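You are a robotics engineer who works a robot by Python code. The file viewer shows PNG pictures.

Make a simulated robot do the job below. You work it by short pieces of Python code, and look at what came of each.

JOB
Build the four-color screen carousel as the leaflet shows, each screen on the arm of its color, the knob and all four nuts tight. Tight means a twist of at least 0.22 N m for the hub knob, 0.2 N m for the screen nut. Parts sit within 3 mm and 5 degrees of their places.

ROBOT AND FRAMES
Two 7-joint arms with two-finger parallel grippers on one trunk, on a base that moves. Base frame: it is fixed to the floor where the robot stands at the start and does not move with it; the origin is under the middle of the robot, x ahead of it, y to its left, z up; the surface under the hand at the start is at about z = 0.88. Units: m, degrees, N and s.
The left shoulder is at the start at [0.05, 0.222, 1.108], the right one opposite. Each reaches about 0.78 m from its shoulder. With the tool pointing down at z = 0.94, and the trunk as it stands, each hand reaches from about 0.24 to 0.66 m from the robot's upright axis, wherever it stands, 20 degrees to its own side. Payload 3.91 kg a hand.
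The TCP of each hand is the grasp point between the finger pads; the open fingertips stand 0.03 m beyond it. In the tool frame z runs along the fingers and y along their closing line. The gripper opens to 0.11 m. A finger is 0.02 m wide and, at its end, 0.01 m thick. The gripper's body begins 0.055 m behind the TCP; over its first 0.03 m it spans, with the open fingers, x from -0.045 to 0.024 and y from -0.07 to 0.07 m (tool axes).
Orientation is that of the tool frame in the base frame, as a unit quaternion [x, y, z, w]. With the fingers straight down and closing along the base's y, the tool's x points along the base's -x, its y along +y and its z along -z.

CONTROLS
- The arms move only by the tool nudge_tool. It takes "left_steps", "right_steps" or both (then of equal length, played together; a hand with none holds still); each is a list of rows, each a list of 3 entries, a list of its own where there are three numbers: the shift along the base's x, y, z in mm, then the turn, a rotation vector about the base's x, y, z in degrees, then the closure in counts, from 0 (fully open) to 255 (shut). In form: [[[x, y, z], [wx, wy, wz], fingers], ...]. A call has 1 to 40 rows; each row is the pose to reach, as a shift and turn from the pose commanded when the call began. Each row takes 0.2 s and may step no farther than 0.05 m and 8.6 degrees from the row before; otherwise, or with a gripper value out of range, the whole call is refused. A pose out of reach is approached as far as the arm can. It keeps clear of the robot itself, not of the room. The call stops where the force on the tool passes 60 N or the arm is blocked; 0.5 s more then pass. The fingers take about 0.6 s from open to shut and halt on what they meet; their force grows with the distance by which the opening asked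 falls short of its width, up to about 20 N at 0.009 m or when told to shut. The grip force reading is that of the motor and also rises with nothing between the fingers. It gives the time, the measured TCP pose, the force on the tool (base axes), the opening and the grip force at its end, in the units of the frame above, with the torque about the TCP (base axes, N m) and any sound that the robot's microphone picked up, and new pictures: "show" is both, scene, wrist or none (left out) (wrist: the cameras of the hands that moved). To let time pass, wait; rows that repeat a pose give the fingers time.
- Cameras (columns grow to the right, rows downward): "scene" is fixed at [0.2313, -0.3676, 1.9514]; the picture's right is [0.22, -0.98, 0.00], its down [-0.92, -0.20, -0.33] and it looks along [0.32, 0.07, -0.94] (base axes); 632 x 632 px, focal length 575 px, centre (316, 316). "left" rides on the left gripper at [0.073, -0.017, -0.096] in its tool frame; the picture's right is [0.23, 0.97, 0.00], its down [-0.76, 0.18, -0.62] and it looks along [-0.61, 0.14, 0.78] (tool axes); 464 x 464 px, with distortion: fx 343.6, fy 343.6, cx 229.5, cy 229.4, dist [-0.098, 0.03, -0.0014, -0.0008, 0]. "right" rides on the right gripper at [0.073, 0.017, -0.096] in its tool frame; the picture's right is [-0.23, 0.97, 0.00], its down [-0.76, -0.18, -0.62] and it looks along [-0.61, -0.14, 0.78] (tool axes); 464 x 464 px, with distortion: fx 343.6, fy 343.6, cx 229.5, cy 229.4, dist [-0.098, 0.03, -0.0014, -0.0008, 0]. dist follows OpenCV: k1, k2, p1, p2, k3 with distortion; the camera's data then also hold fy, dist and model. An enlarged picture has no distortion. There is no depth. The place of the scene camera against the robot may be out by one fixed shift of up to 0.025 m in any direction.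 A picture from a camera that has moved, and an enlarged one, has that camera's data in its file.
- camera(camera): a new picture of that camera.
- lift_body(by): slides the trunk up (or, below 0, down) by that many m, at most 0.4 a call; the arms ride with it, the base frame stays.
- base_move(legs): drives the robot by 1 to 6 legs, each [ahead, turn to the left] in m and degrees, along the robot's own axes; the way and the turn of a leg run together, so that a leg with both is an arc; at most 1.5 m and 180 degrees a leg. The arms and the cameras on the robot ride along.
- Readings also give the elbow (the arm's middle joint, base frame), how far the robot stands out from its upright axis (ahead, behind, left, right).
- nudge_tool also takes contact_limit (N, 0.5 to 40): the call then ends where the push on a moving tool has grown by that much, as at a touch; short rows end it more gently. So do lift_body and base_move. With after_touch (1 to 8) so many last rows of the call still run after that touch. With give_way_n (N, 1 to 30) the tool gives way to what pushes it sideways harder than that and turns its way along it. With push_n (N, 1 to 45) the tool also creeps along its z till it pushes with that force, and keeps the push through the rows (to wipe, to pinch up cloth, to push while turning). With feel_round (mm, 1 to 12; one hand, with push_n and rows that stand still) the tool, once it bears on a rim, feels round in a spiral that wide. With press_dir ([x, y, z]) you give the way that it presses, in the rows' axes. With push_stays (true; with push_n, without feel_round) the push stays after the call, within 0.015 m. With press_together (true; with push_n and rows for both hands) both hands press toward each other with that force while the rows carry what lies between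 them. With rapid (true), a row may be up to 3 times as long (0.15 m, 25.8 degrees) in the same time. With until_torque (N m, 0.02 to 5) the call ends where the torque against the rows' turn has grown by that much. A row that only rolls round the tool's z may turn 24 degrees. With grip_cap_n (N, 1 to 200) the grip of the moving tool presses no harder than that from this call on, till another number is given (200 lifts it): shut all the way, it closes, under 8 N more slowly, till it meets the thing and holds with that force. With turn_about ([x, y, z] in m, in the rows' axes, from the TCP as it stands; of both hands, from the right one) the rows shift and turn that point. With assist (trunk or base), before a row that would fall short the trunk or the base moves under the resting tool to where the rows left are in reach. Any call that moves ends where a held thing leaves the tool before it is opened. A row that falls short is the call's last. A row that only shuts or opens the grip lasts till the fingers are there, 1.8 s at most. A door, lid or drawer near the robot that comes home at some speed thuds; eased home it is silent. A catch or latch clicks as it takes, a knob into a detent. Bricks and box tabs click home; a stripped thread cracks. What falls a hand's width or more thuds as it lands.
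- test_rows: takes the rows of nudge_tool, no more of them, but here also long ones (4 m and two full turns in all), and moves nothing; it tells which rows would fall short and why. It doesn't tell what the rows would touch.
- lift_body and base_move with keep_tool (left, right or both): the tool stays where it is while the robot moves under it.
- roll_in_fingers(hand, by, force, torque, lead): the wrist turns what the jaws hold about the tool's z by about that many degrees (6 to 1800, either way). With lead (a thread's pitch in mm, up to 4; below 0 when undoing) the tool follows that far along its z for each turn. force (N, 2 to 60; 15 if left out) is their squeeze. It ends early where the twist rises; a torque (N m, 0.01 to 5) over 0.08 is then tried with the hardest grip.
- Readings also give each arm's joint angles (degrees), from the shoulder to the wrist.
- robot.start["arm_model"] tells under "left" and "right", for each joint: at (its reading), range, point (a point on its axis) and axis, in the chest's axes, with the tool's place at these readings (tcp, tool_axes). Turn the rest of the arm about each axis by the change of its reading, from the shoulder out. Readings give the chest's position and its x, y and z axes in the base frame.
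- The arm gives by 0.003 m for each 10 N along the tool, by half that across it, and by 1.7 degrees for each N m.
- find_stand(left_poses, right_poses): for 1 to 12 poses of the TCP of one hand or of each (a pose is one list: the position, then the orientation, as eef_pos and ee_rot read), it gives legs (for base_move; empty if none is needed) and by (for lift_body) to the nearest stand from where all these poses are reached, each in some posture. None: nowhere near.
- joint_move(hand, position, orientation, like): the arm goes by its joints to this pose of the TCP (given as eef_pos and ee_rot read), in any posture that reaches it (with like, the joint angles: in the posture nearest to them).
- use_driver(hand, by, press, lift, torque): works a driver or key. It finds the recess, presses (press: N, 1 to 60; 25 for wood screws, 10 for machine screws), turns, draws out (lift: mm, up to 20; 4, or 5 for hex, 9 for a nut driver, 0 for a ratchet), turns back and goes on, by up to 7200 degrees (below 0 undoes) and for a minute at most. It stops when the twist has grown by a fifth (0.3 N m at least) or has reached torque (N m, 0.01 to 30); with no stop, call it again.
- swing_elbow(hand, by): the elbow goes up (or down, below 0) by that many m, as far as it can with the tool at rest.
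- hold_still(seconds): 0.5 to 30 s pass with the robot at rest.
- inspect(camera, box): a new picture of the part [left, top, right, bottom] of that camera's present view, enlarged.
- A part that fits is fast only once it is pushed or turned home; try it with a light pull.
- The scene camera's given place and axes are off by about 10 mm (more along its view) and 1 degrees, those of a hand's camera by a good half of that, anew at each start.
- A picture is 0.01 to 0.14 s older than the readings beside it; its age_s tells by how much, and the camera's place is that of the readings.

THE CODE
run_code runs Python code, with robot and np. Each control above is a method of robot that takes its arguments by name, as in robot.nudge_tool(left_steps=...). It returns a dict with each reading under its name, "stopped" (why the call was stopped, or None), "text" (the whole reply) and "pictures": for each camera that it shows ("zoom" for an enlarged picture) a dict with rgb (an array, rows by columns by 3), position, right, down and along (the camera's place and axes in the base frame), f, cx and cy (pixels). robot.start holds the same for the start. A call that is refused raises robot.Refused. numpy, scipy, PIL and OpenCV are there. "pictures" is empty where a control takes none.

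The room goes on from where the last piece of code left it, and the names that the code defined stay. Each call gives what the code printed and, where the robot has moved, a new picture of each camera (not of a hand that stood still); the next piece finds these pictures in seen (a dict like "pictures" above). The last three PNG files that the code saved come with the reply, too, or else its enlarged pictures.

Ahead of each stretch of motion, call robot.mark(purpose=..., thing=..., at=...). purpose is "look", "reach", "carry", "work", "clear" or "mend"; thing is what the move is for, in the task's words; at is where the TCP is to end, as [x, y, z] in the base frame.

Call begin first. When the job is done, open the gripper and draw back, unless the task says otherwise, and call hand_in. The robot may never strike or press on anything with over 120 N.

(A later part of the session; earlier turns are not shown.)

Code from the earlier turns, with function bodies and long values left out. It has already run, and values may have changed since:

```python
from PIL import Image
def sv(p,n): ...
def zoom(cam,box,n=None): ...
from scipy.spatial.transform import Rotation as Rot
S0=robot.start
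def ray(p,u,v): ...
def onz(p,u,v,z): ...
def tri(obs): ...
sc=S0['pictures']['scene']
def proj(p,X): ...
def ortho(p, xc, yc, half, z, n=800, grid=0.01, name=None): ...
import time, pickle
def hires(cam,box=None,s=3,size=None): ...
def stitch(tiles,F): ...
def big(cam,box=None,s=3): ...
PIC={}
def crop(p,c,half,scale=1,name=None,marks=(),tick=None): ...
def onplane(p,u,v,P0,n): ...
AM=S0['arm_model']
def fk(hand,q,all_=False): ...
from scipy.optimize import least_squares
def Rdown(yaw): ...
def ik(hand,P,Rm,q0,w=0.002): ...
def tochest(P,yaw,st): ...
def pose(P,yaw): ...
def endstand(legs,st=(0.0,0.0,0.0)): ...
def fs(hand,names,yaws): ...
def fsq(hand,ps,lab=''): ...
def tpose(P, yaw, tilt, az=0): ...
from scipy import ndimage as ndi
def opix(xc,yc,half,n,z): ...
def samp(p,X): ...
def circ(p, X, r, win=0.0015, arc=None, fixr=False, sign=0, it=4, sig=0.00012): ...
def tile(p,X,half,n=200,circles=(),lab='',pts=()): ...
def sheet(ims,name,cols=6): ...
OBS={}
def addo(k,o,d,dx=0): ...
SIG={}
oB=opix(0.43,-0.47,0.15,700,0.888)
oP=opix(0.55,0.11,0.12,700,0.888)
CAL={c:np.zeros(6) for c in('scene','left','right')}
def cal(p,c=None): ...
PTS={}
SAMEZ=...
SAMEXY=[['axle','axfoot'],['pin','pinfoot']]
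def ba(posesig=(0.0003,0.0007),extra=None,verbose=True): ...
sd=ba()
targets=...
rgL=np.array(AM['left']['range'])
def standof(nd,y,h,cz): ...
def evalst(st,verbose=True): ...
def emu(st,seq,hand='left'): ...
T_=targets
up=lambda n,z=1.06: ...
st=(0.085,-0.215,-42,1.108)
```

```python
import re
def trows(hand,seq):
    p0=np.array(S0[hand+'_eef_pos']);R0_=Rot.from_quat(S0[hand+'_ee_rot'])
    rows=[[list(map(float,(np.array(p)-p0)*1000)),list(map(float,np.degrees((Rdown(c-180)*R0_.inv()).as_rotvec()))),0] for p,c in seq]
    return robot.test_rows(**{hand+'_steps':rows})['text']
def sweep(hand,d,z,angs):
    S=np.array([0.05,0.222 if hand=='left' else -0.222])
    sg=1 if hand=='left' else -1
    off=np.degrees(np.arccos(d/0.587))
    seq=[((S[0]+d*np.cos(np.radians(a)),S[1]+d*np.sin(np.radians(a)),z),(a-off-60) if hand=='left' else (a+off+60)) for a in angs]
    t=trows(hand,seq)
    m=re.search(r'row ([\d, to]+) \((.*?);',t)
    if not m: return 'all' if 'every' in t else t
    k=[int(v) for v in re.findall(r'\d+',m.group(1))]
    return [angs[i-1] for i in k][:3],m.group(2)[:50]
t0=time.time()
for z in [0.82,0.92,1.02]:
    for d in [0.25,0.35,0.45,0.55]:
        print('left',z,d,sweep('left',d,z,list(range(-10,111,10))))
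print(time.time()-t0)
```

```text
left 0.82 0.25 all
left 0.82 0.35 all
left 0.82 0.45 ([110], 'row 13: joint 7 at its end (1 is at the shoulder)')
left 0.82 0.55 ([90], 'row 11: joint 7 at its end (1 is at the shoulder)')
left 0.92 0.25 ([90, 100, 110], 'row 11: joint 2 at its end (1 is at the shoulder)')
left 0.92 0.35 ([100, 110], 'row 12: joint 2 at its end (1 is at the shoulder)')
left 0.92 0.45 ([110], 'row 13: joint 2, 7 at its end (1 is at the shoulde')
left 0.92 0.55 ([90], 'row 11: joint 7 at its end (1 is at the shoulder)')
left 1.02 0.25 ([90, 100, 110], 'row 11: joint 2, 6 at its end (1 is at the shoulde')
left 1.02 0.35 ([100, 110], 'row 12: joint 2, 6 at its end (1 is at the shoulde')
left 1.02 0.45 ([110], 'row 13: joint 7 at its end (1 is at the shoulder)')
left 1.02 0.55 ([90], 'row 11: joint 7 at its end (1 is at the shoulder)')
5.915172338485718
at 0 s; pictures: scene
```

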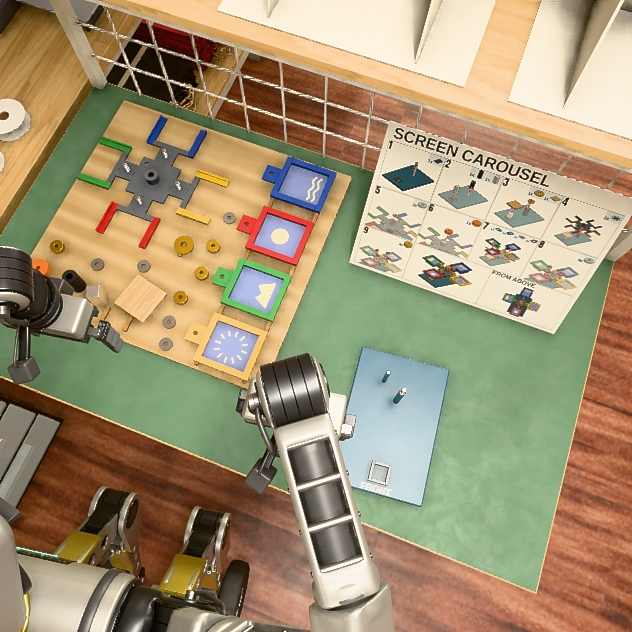

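```python
def dens(seq,step=0.06):
    out=[seq[0]]
    for (a,ca),(b,cb) in zip(seq[:-1],seq[1:]):
        a=np.array(a);b=np.array(b);n=max(1,int(np.ceil(np.linalg.norm(b-a)/step)))
        for i in range(1,n+1): out.append((a+(b-a)*i/n,ca+(cb-ca)*i/n))
    return out
for cz in [1.14,1.19]:
  st=(0.085,-0.215,-42,cz)
  print(st)
  for n,c,tg in [('sleeve',-100,'axle'),('post',-75,'sock'),('hub',-90,'axle'),('knob',-100,'axle'),('w5',-100,'axle'),('blue',-90,'bsc')]:
    seq=[((0.46,-0.45,1.05),-130),((0.56,-0.15,1.03),c),(up(n,1.0),c),(T_[n],c),(up(n,1.0),c),((0.56,-0.15,1.03),c),(up(tg,1.05),c),(T_[tg],c)]
    d=dens(seq)
    print('  ',n,len(d),emu(st,d)[:230])
```

```text
(0.085, -0.215, -42, 1.14)
   sleeve 28 every row is in reach
   post 28 every row is in reach
   hub 30 every row is in reach
   knob 32 every row is in reach
   w5 24 left hand would fall short: row 11 (row 11: joint 4 at its end (1 is at the shoulder); short by 0.011 m and 0.0 degrees; another posture of the arm reaches the last pose; with assist the robot looks for a place from which the rows
   blue 29 every row is in reach
(0.085, -0.215, -42, 1.19)
   sleeve 28 every row is in reach
   post 28 every row is in reach
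   hub 30 every row is in reach
   knob 32 every row is in reach
   w5 24 left hand would fall short: row 14 (row 14: joint 4 at its end (1 is at the shoulder); short by 0.011 m and 0.0 degrees; another posture of the arm reaches the last pose; with assist the robot looks for a place from which the rows
   blue 29 every row is in reach
at 0 s; pictures: scene
```

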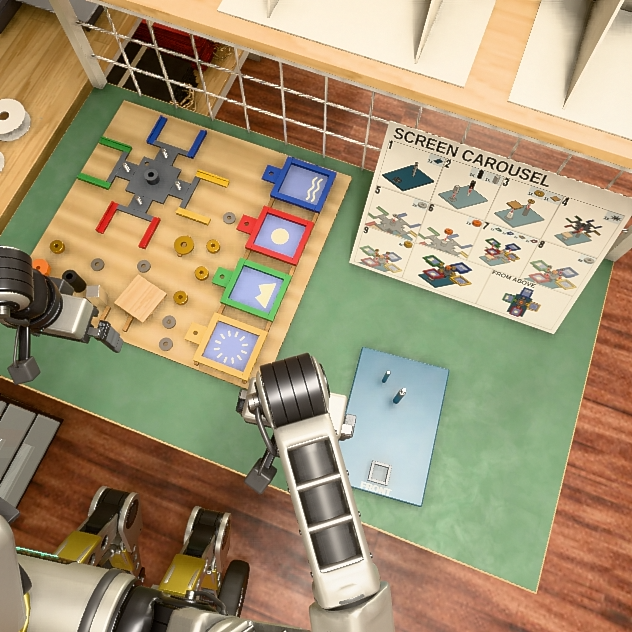

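```python
def brief(r,hand='left'):
    print('stop:',r['stopped'],'| t',r['clock'],'| pos',r[hand+'_eef_pos'],'rot',r[hand+'_ee_rot'],'| F',r[hand+'_force'],'T',r[hand+'_ft_torque'],'| open',r[hand+'_opening'],'grip',r[hand+'_grip_force'])
    print('   q',r[hand+'_joint angles'],'base',r['robot x, y, heading'],'chest',r['chest position'])
robot.mark(purpose='reach',thing='black sleeve',at=[0.56,0.176,0.945])
r=robot.base_move(legs=[[0,-71]])
print(r['text'])
```

```text
clock: 3.7
left_eef_pos: [0.156, -0.3707, 1.1693]
left_ee_rot: [0.576, 0.817, -0.001, 0.0]
left_force: [-0.4, 0.7, -1.5]
left_ft_torque: [0.01, 0.02, -0.01]
left_opening: 0.1101
left_grip_force: 0.0
left_joint angles: [128.3, 14.0, -94.0, 79.1, -54.3, 101.8, -112.3]
left_elbow: [0.3553, -0.1733, 1.2921]
right_eef_pos: [-0.1839, -0.4269, 1.2058]
right_ee_rot: [0.576, 0.817, 0.001, 0.001]
right_force: [1.2, 0.2, -1.0]
right_ft_torque: [0.0, -0.03, 0.0]
right_opening: 0.1102
right_grip_force: 0.1
right_joint angles: [-6.6, 132.5, 33.7, 96.5, -43.8, 103.5, -152.1]
right_elbow: [-0.3795, -0.229, 1.3124]
trunk travel left (down, up): [-0.35, 0.132]
robot x, y, heading: [0.0004, -0.0036, -70.5]
stands out: [0.448, 0.293, 0.336, 0.508]
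chest position: [-0.0002, -0.0002, 1.1079]
chest axes: [[0.3355, -0.942, 0.0], [0.942, 0.3355, 0.0001], [-0.0001, 0.0, 1.0]]
at 4 s; pictures: scene, right, left
```

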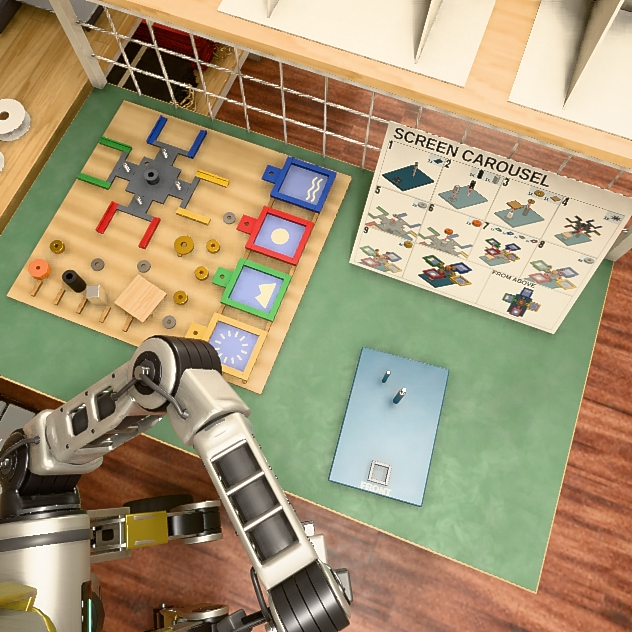

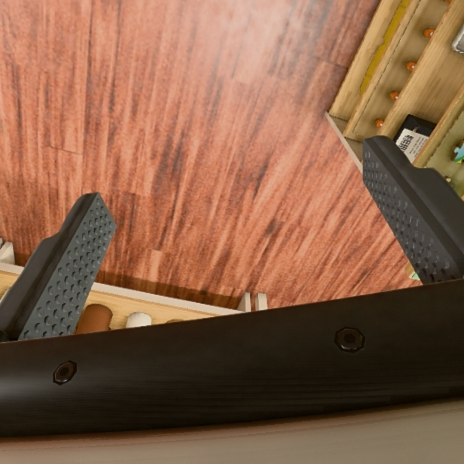

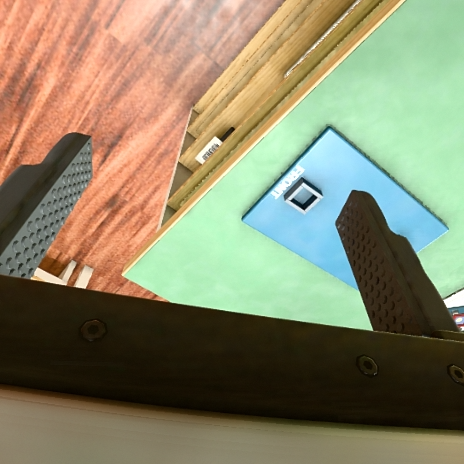

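```python
def snap(name,cam,r,box=None,s=4):
    p=big(cam,box or ([0,0,464,330] if cam!='scene' else [0,90,470,520]),s); p['cam']=cam
    if cam!='scene': p['pos']=np.array(r[cam+'_eef_pos']);p['quat']=np.array(r[cam+'_ee_rot'])
    PIC[name]=p;return p
LAST=r
snap('L1','left',r,s=3);snap('S1','scene',r,s=5);snap('R1','right',r,[250,0,464,300],s=3)
Image.fromarray(PIC['L1']['rgb']).save('a.png');Image.fromarray(PIC['R1']['rgb']).save('b.png')
z=zoom('scene',[0,400,232,632],'c.png')
```

```text
at 4 s; pictures: a.png, b.png, c.png
```

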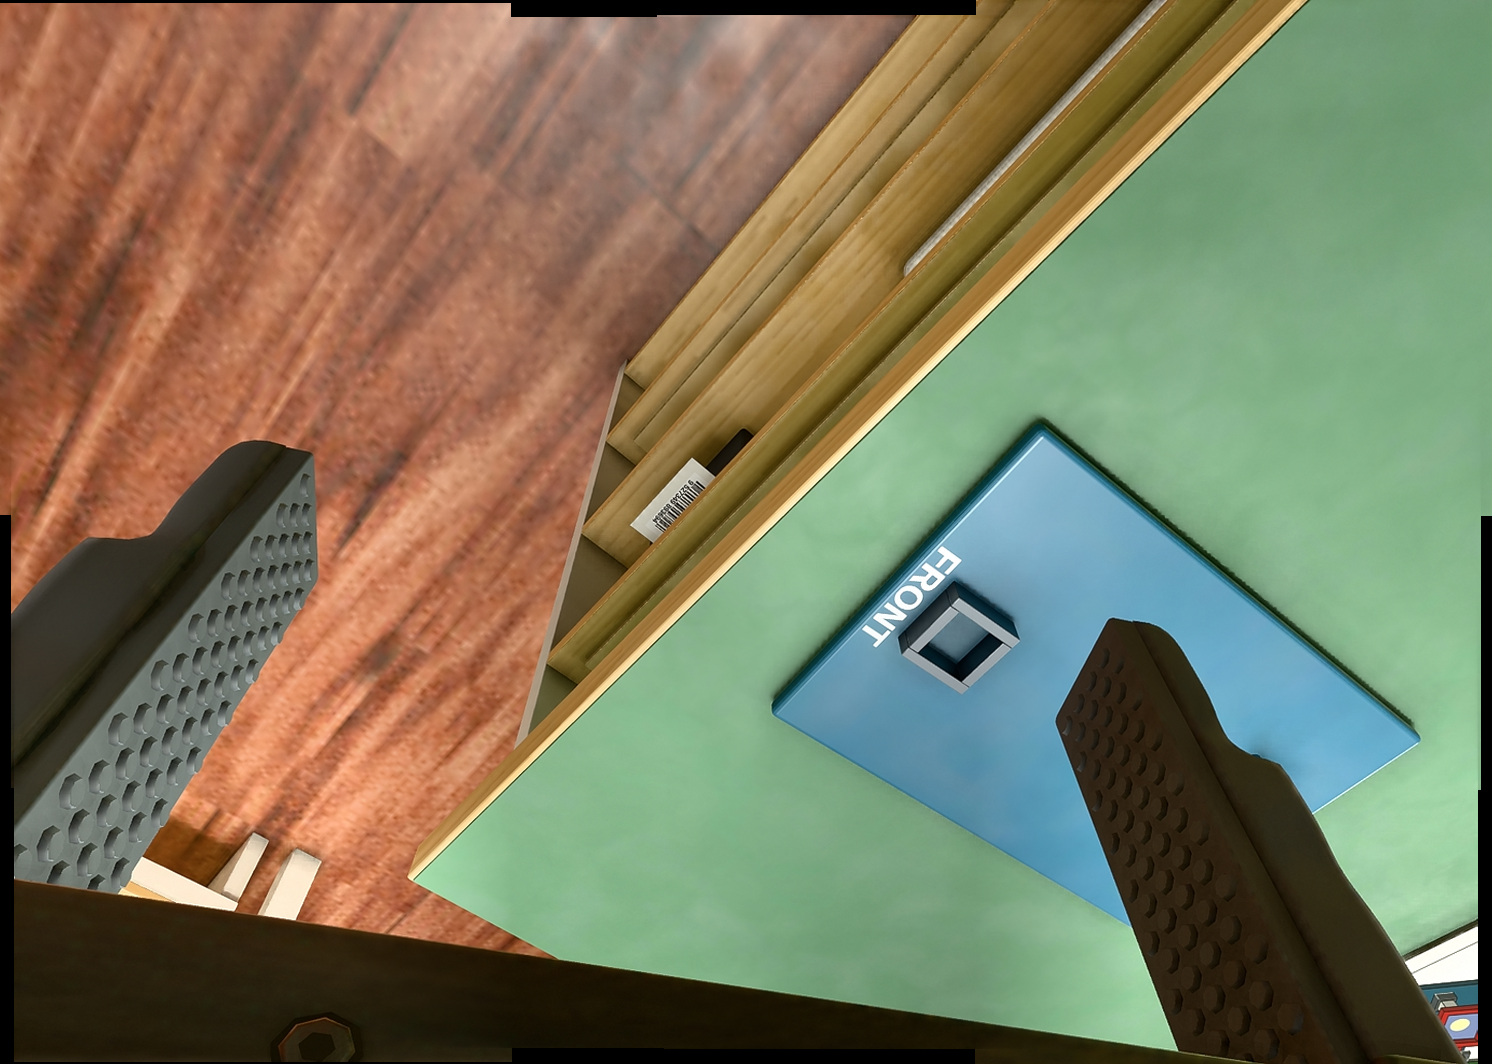

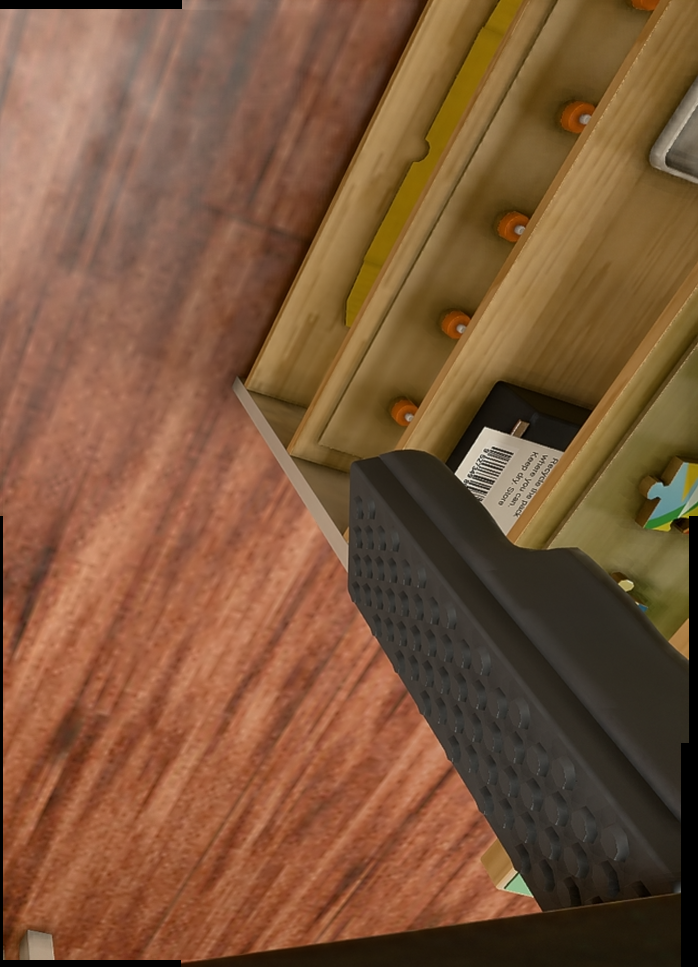

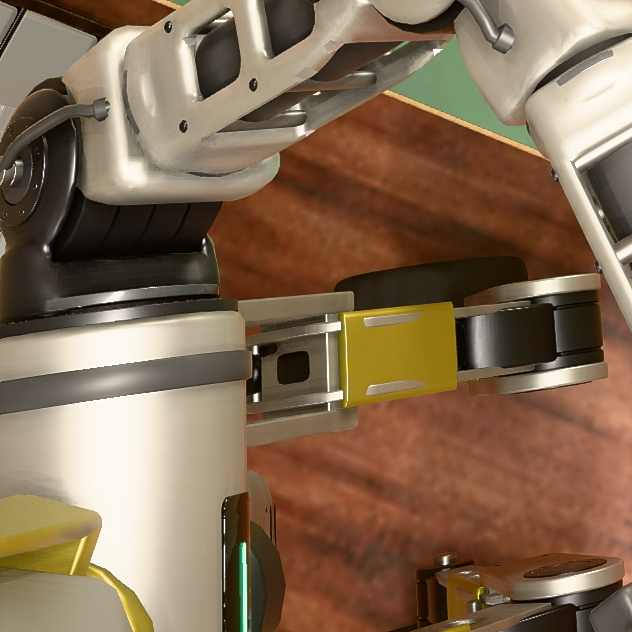

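```python
q=cal(PIC['L1'])
E1=onz(q,412,879,0.881);E2=onz(q,1305,0,0.881);print('edge',E1,E2)
e=(E2-E1);e/=np.linalg.norm(e);nrm=np.array([e[1],-e[0],0]);print(nrm)
for uv in [(625,361),(918,15)]:
    P=onz(q,*uv,0.0);print(P,(P-E1)@nrm)
P,res=tri([(q,625,361),(cal(PIC['R1']),238,378)]);print(P,res,(P-E1)@nrm)
P,res=tri([(q,608,439),(cal(PIC['R1']),288,452)]);print(P,res,(P-E1)@nrm)
print('axis',(np.zeros(3)-E1)@nrm, 'goal',(np.array([0.09,-0.195,0])-E1)@nrm)
zz=cal(dict(z,cam='scene'));Rh=Rot.from_euler('z',-70.4,degrees=True)
s0=cal(dict(sc,cam='scene'))
for nm,uv,zs in [('knee outer',(598,274),[0.4,0.45,0.5]),('knee in',(607,365),[0.4,0.45,0.5]),('wheel front',(525,260),[0.12,0.2]),('wheel top',(440,258),[0.2,0.25]),('thigh',(352,292),[0.6,0.7]),('hip',(245,300),[0.7,0.8,0.9]),('chest',(245,315),[1.1,1.2])]:
    for z_ in zs: print(nm,z_,Rh.inv().apply(onz(zz,*uv,z_)))
for uv in [(110,487),(135,500),(200,507),(222,510)]:
    for z_ in [0.4,0.5]: print(uv,onz(s0,*uv,z_))
```

```text
edge [ 0.1868 -0.7523  0.881 ] [ 0.2726 -0.2356  0.881 ]
[ 0.9865 -0.1637  0.    ]
[ 0.228 -0.753  0.   ] 0.04073438307886025
[ 0.3111 -0.2892  0.    ] 0.04678095781134399
[ 0.2271 -0.7495  0.0089] [0.0004, 0.0004] 0.039296730261080395
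[ 0.2313 -0.7519  0.2329] [0.0002, 0.0002] 0.04379542926623776
axis -0.3074761301419422 goal -0.1867641152473892
knee outer 0.4 [0.1894 0.166  0.4   ]
knee outer 0.45 [0.1968 0.1639 0.45  ]
knee outer 0.5 [0.2043 0.1618 0.5   ]
knee in 0.4 [0.1907 0.0852 0.4   ]
knee in 0.45 [0.1981 0.0857 0.45  ]
knee in 0.5 [0.2055 0.0862 0.5   ]
wheel front 0.12 [0.0688 0.2039 0.12  ]
wheel front 0.2 [0.0842 0.1994 0.2   ]
wheel top 0.2 [-0.0049  0.214   0.2   ]
wheel top 0.25 [0.0073 0.2108 0.25  ]
thigh 0.6 [0.0203 0.1715 0.6   ]
thigh 0.7 [0.05   0.1663 0.7   ]
hip 0.7 [-0.0295  0.1717  0.7   ]
hip 0.8 [0.0066 0.166  0.8   ]
hip 0.9 [0.0427 0.1603 0.9   ]
chest 1.1 [0.1148 0.1416 1.1   ]
chest 1.2 [0.1509 0.1368 1.2   ]
(110, 487) [0.1957 0.1611 0.4   ]
(110, 487) [0.1983 0.1273 0.5   ]
(135, 500) [0.178  0.0887 0.4   ]
(135, 500) [0.1818 0.0596 0.5   ]
(200, 507) [ 0.1949 -0.0781  0.4   ]
(200, 507) [ 0.1975 -0.0964  0.5   ]
(222, 510) [ 0.1991 -0.1347  0.4   ]
(222, 510) [ 0.2014 -0.1493  0.5   ]
at 4 s; pictures: none, as the robot has not moved
```

```python
r=robot.lift_body(by=0.06);brief(r);LAST=r
z=zoom('scene',[0,400,232,632],'c.png')
```

```text
stop: None | t 5.0 | pos [0.156, -0.3728, 1.2287] rot [0.576, 0.817, 0.0, -0.001] | F [0.5, -0.9, 0.0] T [0.02, -0.02, 0.01] | open 0.1101 grip 0.1
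   q [128.1, 14.0, -93.9, 79.1, -54.4, 101.9, -112.3] base [0.0004, -0.0036, -70.5] chest [0.0007, 0.0007, 1.1675]
at 5 s; pictures: scene, right, left, c.png
```

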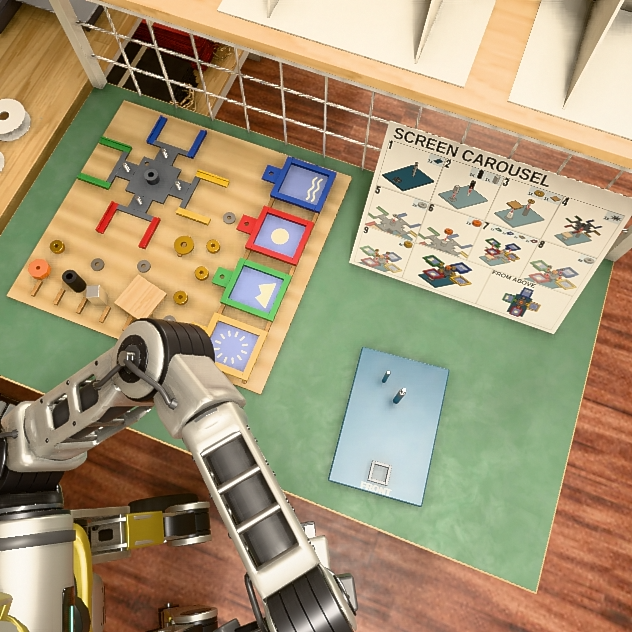

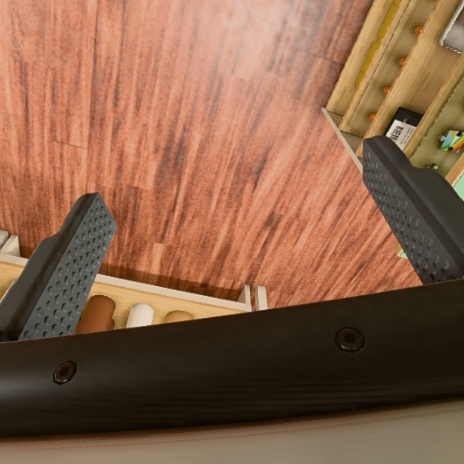

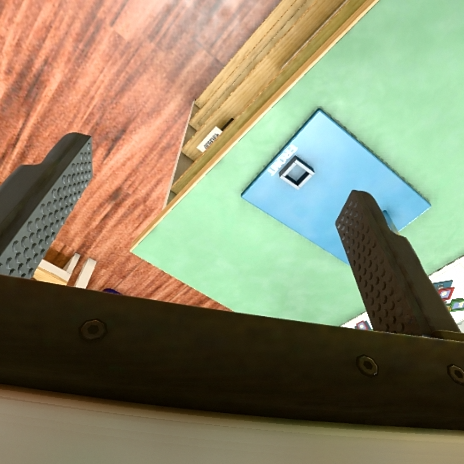

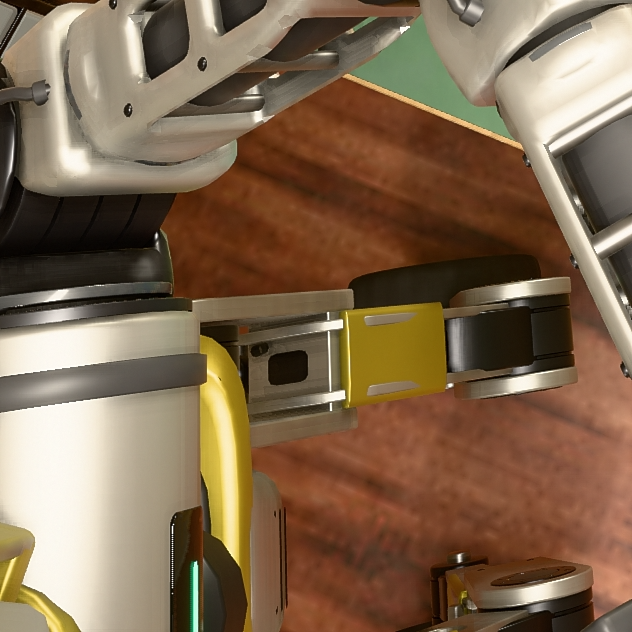

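```python
snap('L2','left',r,[200,60,464,330],s=4)
r=robot.base_move(legs=[[0.102,0],[0.059,23.5]]);brief(r);LAST=r;print(r['text'][-300:])
snap('L3','left',r,s=4);Image.fromarray(PIC['L3']['rgb']).resize((1326,947)).save('a.png')
```

```text
stop: stopped in leg 2: the robot was blocked (the scanner: something stands in the base's way); the commanded pose is now the measured one | t 8.4 | pos [0.2026, -0.4693, 1.2295] rot [0.563, 0.826, -0.001, 0.001] | F [0.6, -0.2, -0.8] T [0.03, 0.01, 0.02] | open 0.1101 grip 0.0
   q [128.2, 14.0, -93.8, 79.1, -54.4, 102.0, -112.2] base [0.0366, -0.0971, -68.8] chest [0.035, -0.0998, 1.1671]
ut: [0.448, 0.293, 0.336, 0.508]
chest position: [0.035, -0.0998, 1.1671]
chest axes: [[0.3622, -0.9321, 0.0], [0.9321, 0.3622, 0.0], [0.0, 0.0, 1.0]]
stops so far: 1
stopped in leg 2: the robot was blocked (the scanner: something stands in the base's way); the commanded pose is now the measured one
at 8 s; pictures: scene, right, left, a.png
```

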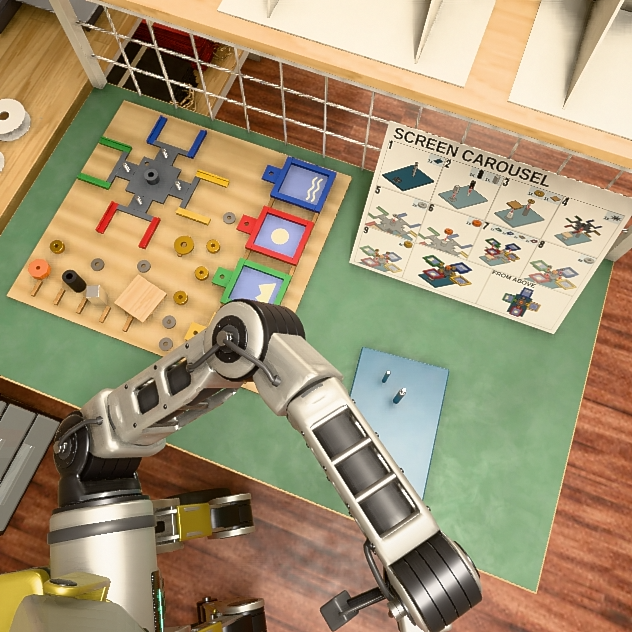

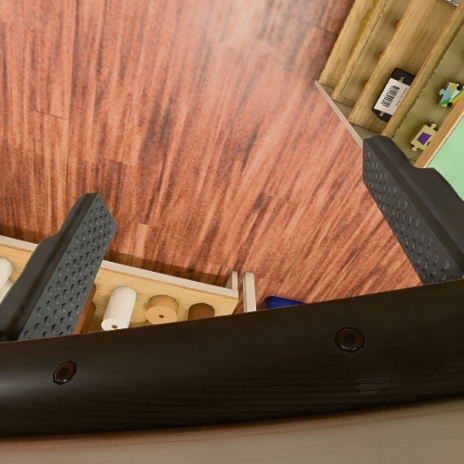

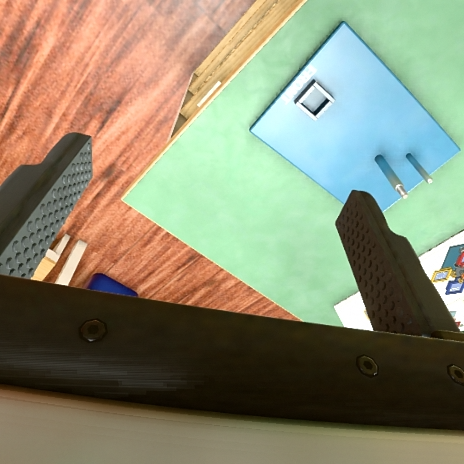

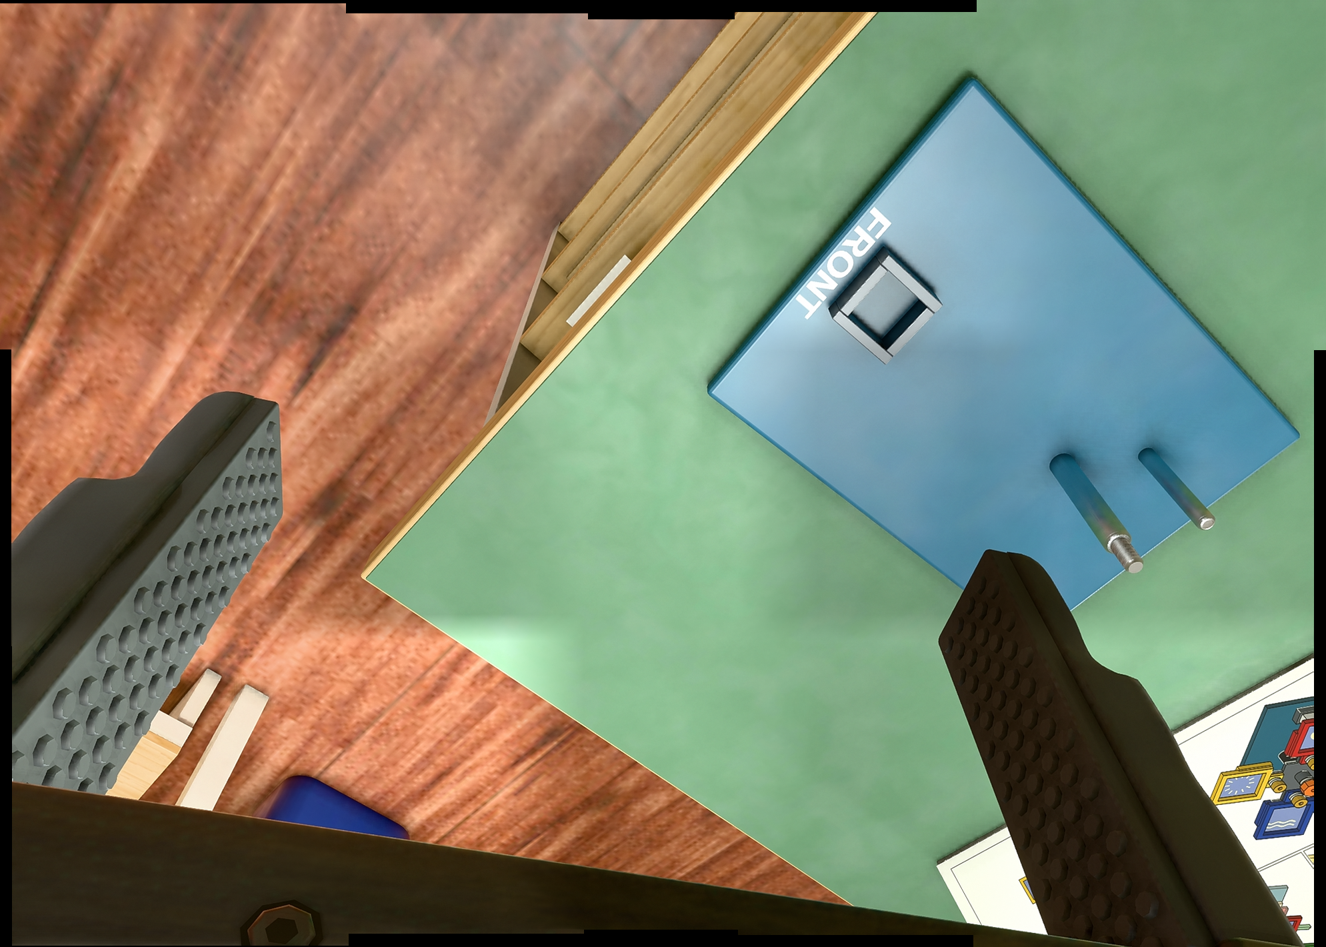

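```python
def Rtool(c,tilt=0):
    # c: direction (deg) from the TCP to the camera's side; tilt: about the closing axis (tool y)
    return Rdown(c-180)*Rot.from_euler('y',tilt,degrees=True)
def chest(r):
    ax=np.array(r['chest axes']);return np.array(r['chest position']),np.degrees(np.arctan2(ax[0][1],ax[0][0]))
def emu2(st,seq,r=None,hand='left'):
    r=r or LAST;cp,h=chest(r)
    p0=np.array(r[hand+'_eef_pos']);R0_=Rot.from_quat(r[hand+'_ee_rot'])
    D=Rot.from_euler('z',h-st[2],degrees=True);rows=[];prev=np.zeros(3)
    for s in seq:
        p=cp+D.apply(np.array(s[0])-[st[0],st[1],st[3]]);R=D*Rtool(*s[1:])
        w=(R*R0_.inv()).as_rotvec();n=np.linalg.norm(w)
        if n>1e-6:
            w=min([w*(1+k*2*np.pi/n) for k in(-1,0,1)],key=lambda v:np.linalg.norm(v-prev))
        prev=w
        rows.append([list(map(float,(p-p0)*1000)),list(map(float,np.degrees(w))),0])
    return robot.test_rows(**{hand+'_steps':rows})['text']
print(chest(LAST))
st=(0.030,-0.091,-57,1.167)
targets['hub']=(0.817,0.099,0.93)
for n,c,tg in [('sleeve',-130,'axle'),('post',-165,'sock'),('post',-75,'sock'),('platen',-112,'sock'),('hub',-160,'axle'),('knob',-120,'axle'),('w5',-120,'axle')]:
    seq=[((0.33,-0.40,1.15),-210),((0.46,-0.3,1.07),-160),((0.55,-0.05,1.04),c),(up(n,1.0),c),(T_[n],c),(up(n,1.0),c),((0.55,-0.15,1.03),c),(up(tg,1.05),c),(T_[tg],c)]
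    d=dens(seq,0.07)
    print('  ',n,len(d),emu2(st,d)[:200])
```

```text
(array([ 0.035 , -0.0998,  1.1671]), np.float64(-68.76462448006332))
   sleeve 25 every row is in reach
   post 25 every row is in reach
   post 25 every row is in reach
   platen 25 every row is in reach
   hub 27 every row is in reach
   knob 29 every row is in reach
   w5 23 every row is in reach
at 8 s; pictures: scene
```

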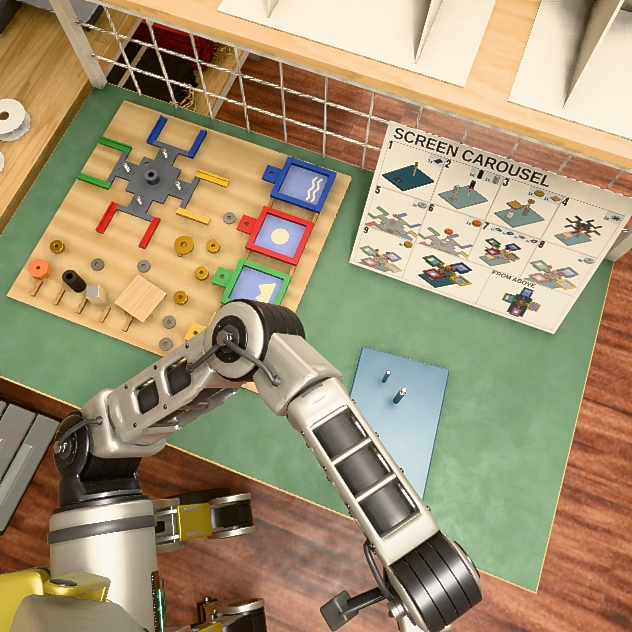

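```python
r=robot.base_move(legs=[[-0.008,12]]);brief(r);LAST=r;print(chest(r))
snap('L4','left',r,s=4)
```

```text
stop: None | t 9.9 | pos [0.2731, -0.4178, 1.2308] rot [0.474, 0.881, -0.001, 0.0] | F [-0.6, -0.2, 0.1] T [-0.02, 0.01, -0.03] | open 0.1101 grip 0.0
   q [128.2, 14.0, -93.8, 79.2, -54.4, 102.0, -112.1] base [0.0324, -0.0974, -56.4] chest [0.0329, -0.0939, 1.1687]
(array([ 0.0329, -0.0939,  1.1687]), np.float64(-56.68020292338361))
at 10 s; pictures: scene, right, left, 219_zoom.png, 220_zoom.png, 221_zoom.png
```

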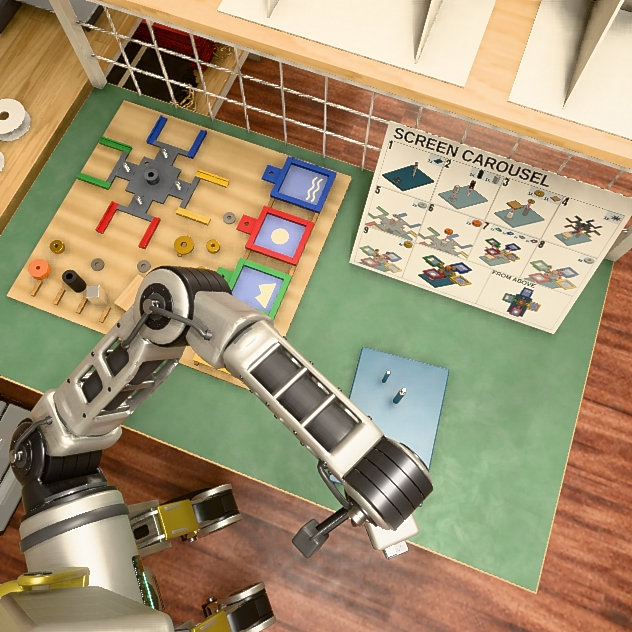

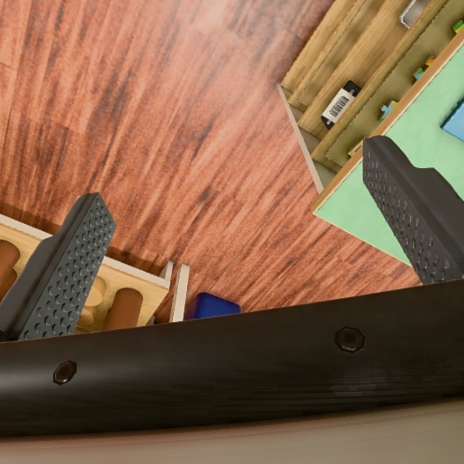

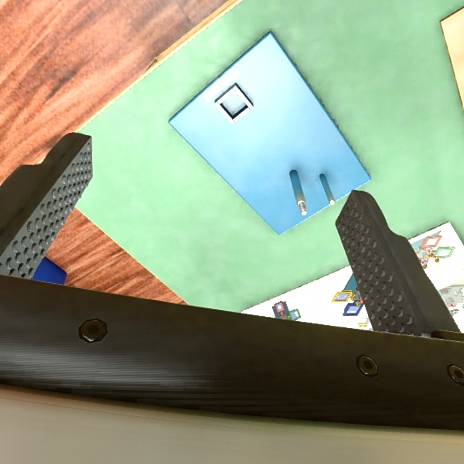

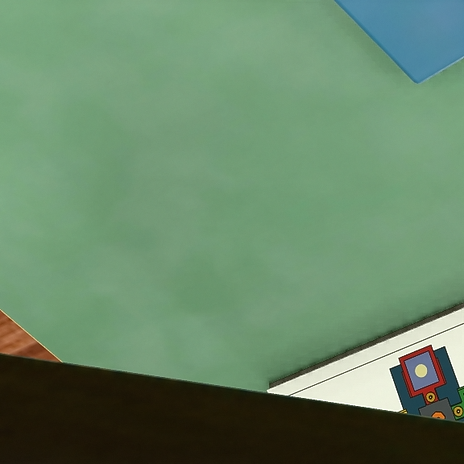

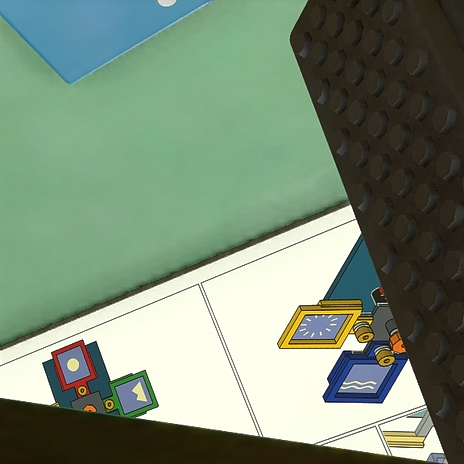

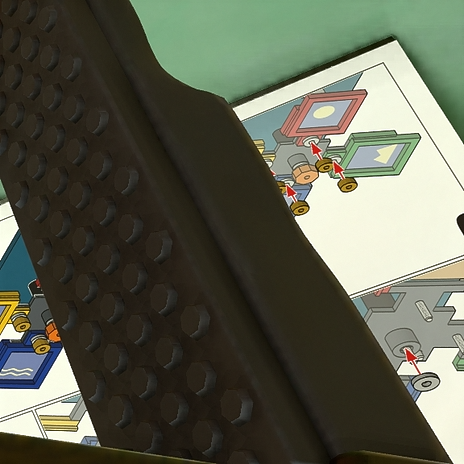

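```python
def cp(k):
    p=PIC[k]; return cal(p,CAL[p['cam']]+p.get('d',0))
def edge(p,A,B,win=0.0012,sign=0,sig=0.00012,t0=0.12,t1=0.88,nrm=None,n=40):
    A=np.array(A,float);B=np.array(B,float);d=(B-A)/np.linalg.norm(B-A)
    nn=np.array([-d[1],d[0],0]) if nrm is None else np.array(nrm,float)
    ts=np.linspace(t0,t1,n);st=0.00004;a=b=0.
    for k in range(3):
        w=max(win*[1,0.5,0.3][k],0.0004);ds=np.arange(-w-4*sig,w+4*sig,st)
        off=a+b*(ts-0.5)
        P=(A+ts[:,None]*(B-A))[:,None,:]+(off[:,None]+ds[None,:])[...,None]*nn
        I=ndi.gaussian_filter1d(samp(p,P),1.0,axis=0,mode='nearest')
        G=ndi.gaussian_filter1d(I,sig/st,axis=1,order=1,mode='nearest')
        g=np.linalg.norm(G,axis=2) if sign==0 else sign*G.mean(2)
        g[:,np.abs(ds)>w]=0
        e=off+ds[g.argmax(1)]
        s=least_squares(lambda x:x[0]+x[1]*(ts-0.5)-e,[np.median(e),b],loss='cauchy',f_scale=0.0001,x_scale=1e-3);a,b=s.x
    return A+(a-b/2)*nn,B+(a+b/2)*nn,float(np.mean(np.abs(s.fun)<0.0002))
def isect(l1,l2):
    A,B=l1[:2];C,D=l2[:2]
    t=np.linalg.solve(np.stack([(B-A)[:2],-(D-C)[:2]],1),(C-A)[:2])[0]
    return A+t*(B-A)
def quad(p,Cs,win=0.0012,sign=0,**kw):
    ls=[edge(p,Cs[i],Cs[(i+1)%4],win,sign,**kw) for i in range(4)]
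    return [isect(ls[i-1],ls[i]) for i in range(4)],[round(l[2],2) for l in ls]
ims=[]
sc_=np.mean([PTS['s%d'%i] for i in(1,2,3,4)],0)
for k in ['L1','L2','L3','L4']:
    ims.append(tile(cp(k),sc_,0.03,300,pts=[PTS['s%d'%i] for i in(1,2,3,4)],lab=k))
for n in ['axle','pin']:
  for k in ['L1','L2','L3','L4']:
    ims.append(tile(cp(k),PTS[n],0.015,300,pts=[PTS[n]],lab=k+n))
sheet(ims,'a.png',4)
```

```text
at 10 s; pictures: a.png
```

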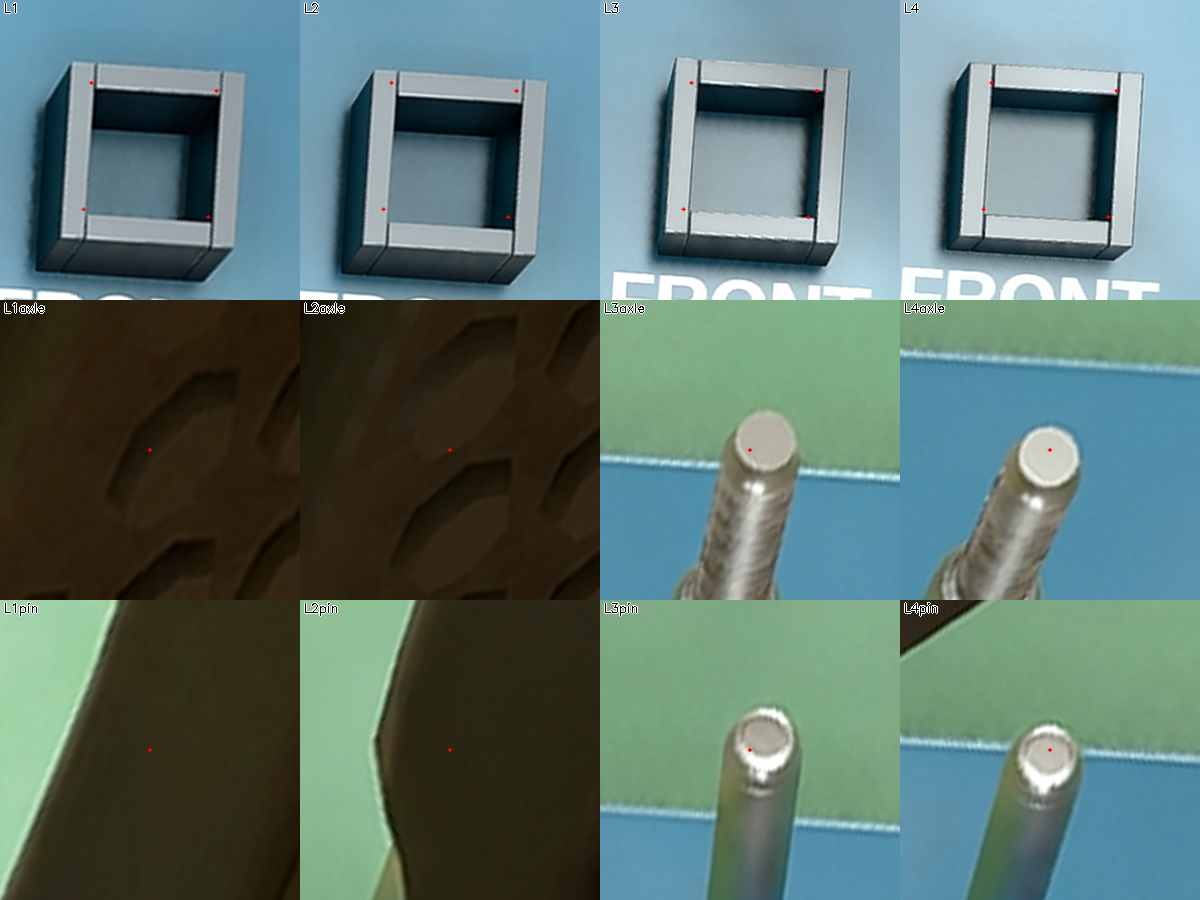

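```python
def shiftsearch(p,pts,nrms,search,res=0.0001,sign=0):
    pts=np.array(pts);c=(pts.max(0)+pts.min(0))/2;half=np.abs(pts-c)[:,:2].max()+search+0.001;n=int(2*half/res)+1
    im=ortho(p,c[0],c[1],half,c[2],n=n,grid=None).astype(np.float32);k=(n-1)/(2*half)
    gx=-ndi.gaussian_filter(im,(1.8,1.8,0),order=(1,0,0));gy=-ndi.gaussian_filter(im,(1.8,1.8,0),order=(0,1,0))
    m=int(search*k);sc=np.zeros((2*m+1,2*m+1))
    for P,N in zip(pts,nrms):
        r0=int(round((c[0]+half-P[0])*k));c0=int(round((c[1]+half-P[1])*k))
        g=gx[r0-m:r0+m+1,c0-m:c0+m+1]*N[0]+gy[r0-m:r0+m+1,c0-m:c0+m+1]*N[1]
        sc+=np.sqrt(np.linalg.norm(g,axis=2)) if sign==0 else np.sign(g.mean(2))*sign*np.sqrt(np.abs(g.mean(2)))
    i,j=np.unravel_index(sc.argmax(),sc.shape)
    return np.array([-(i-m)/k,-(j-m)/k,0])
def fcirc(p,X,r,search=0.003,sign=0,arc=None,win=0.0006,**kw):
    th=np.radians(np.arange(0,360,6.) if arc is None else np.concatenate([np.arange(a,b,6.) for a,b in arc]));N=np.stack([np.cos(th),np.sin(th),0*th],1)
    X=np.array(X,float);X=X+shiftsearch(p,X+r*N,N,search,sign=sign)
    return circ(p,X,r,win=win,sign=sign,arc=arc,**kw)
def fquad(p,Cs,search=0.003,sign=0,win=0.0006,**kw):
    pts=[];N=[]
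    for i in range(4):
        A,B=Cs[i],Cs[(i+1)%4];d=(B-A)/np.linalg.norm(B-A)
        for t in np.linspace(0.1,0.9,15): pts.append(A+t*(B-A));N.append([-d[1],d[0],0])
    s=shiftsearch(p,pts,N,search,sign=sign)
    return quad(p,[c+s for c in Cs],win,sign,**kw)
def obs_sock(k,search=0.003):
    p=cp(k);Cs,fr=fquad(p,[PTS['s%d'%i] for i in(1,2,3,4)],search,sign=1)
    for i in range(4): OBS[(k,'s%d'%(i+1))]=proj(p,Cs[i]);SIG[(k,'s%d'%(i+1))]=0.7
    return tile(p,np.mean(Cs,0),0.022,200,pts=Cs,lab=k+str(fr))
RAD=dict(axle=3.0,pin=2.4,brass=6.5,sleeve=6.6,boss=6.5,idx=5.0,knob=4.4,dot=17.8,**{'w%d'%i:4.5 for i in range(1,6)},**{'n%d'%i:4.4 for i in range(1,5)},**{'t'+c:4.9 for c in('red','green','blue','yellow')})
def obs_c(k,n,search=0.003,minfr=0.6,r=None,**kw):
    p=cp(k);C,rr,fr,rms=fcirc(p,PTS[n],(r or RAD[n])/1000,search,**kw)
    ok=fr>=minfr and abs(rr*1000-(r or RAD[n]))<0.5
    if ok: OBS[(k,n)]=proj(p,C);SIG[(k,n)]=max(0.4,0.00006*p['f']/np.linalg.norm(C-p['position']))
    return tile(p,C,max(0.009,rr*1.6),200,[(C,rr)],'%s %s %.2f %.2f %s'%(k,n,rr*1000,fr,'' if ok else 'NO'))
ims=[obs_sock(k,0.004) for k in ['S0','S1','R0','L1','L2','L3','L4']]
for k in ['S1','R0','L3','L4']:
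    ims+=[obs_c(k,'axle'),obs_c(k,'pin')]
PTS['knob']=onz(cp('S0'),*OBS[('S0','knob')],0.90)
ims+=[obs_c('S1','knob')]
OBS.pop(('S0','knob'))
sheet(ims,'a.png',6)
ims=[]
for k in ['S1','L1','L2','L3','L4']:
    for n in ['b1','b2','b3','b4']: ims.append(tile(cp(k),PTS[n],0.008,160,pts=[PTS[n]],lab=k+n))
sheet(ims,'b.png',8)
```

```text
at 10 s; pictures: a.png, b.png
```

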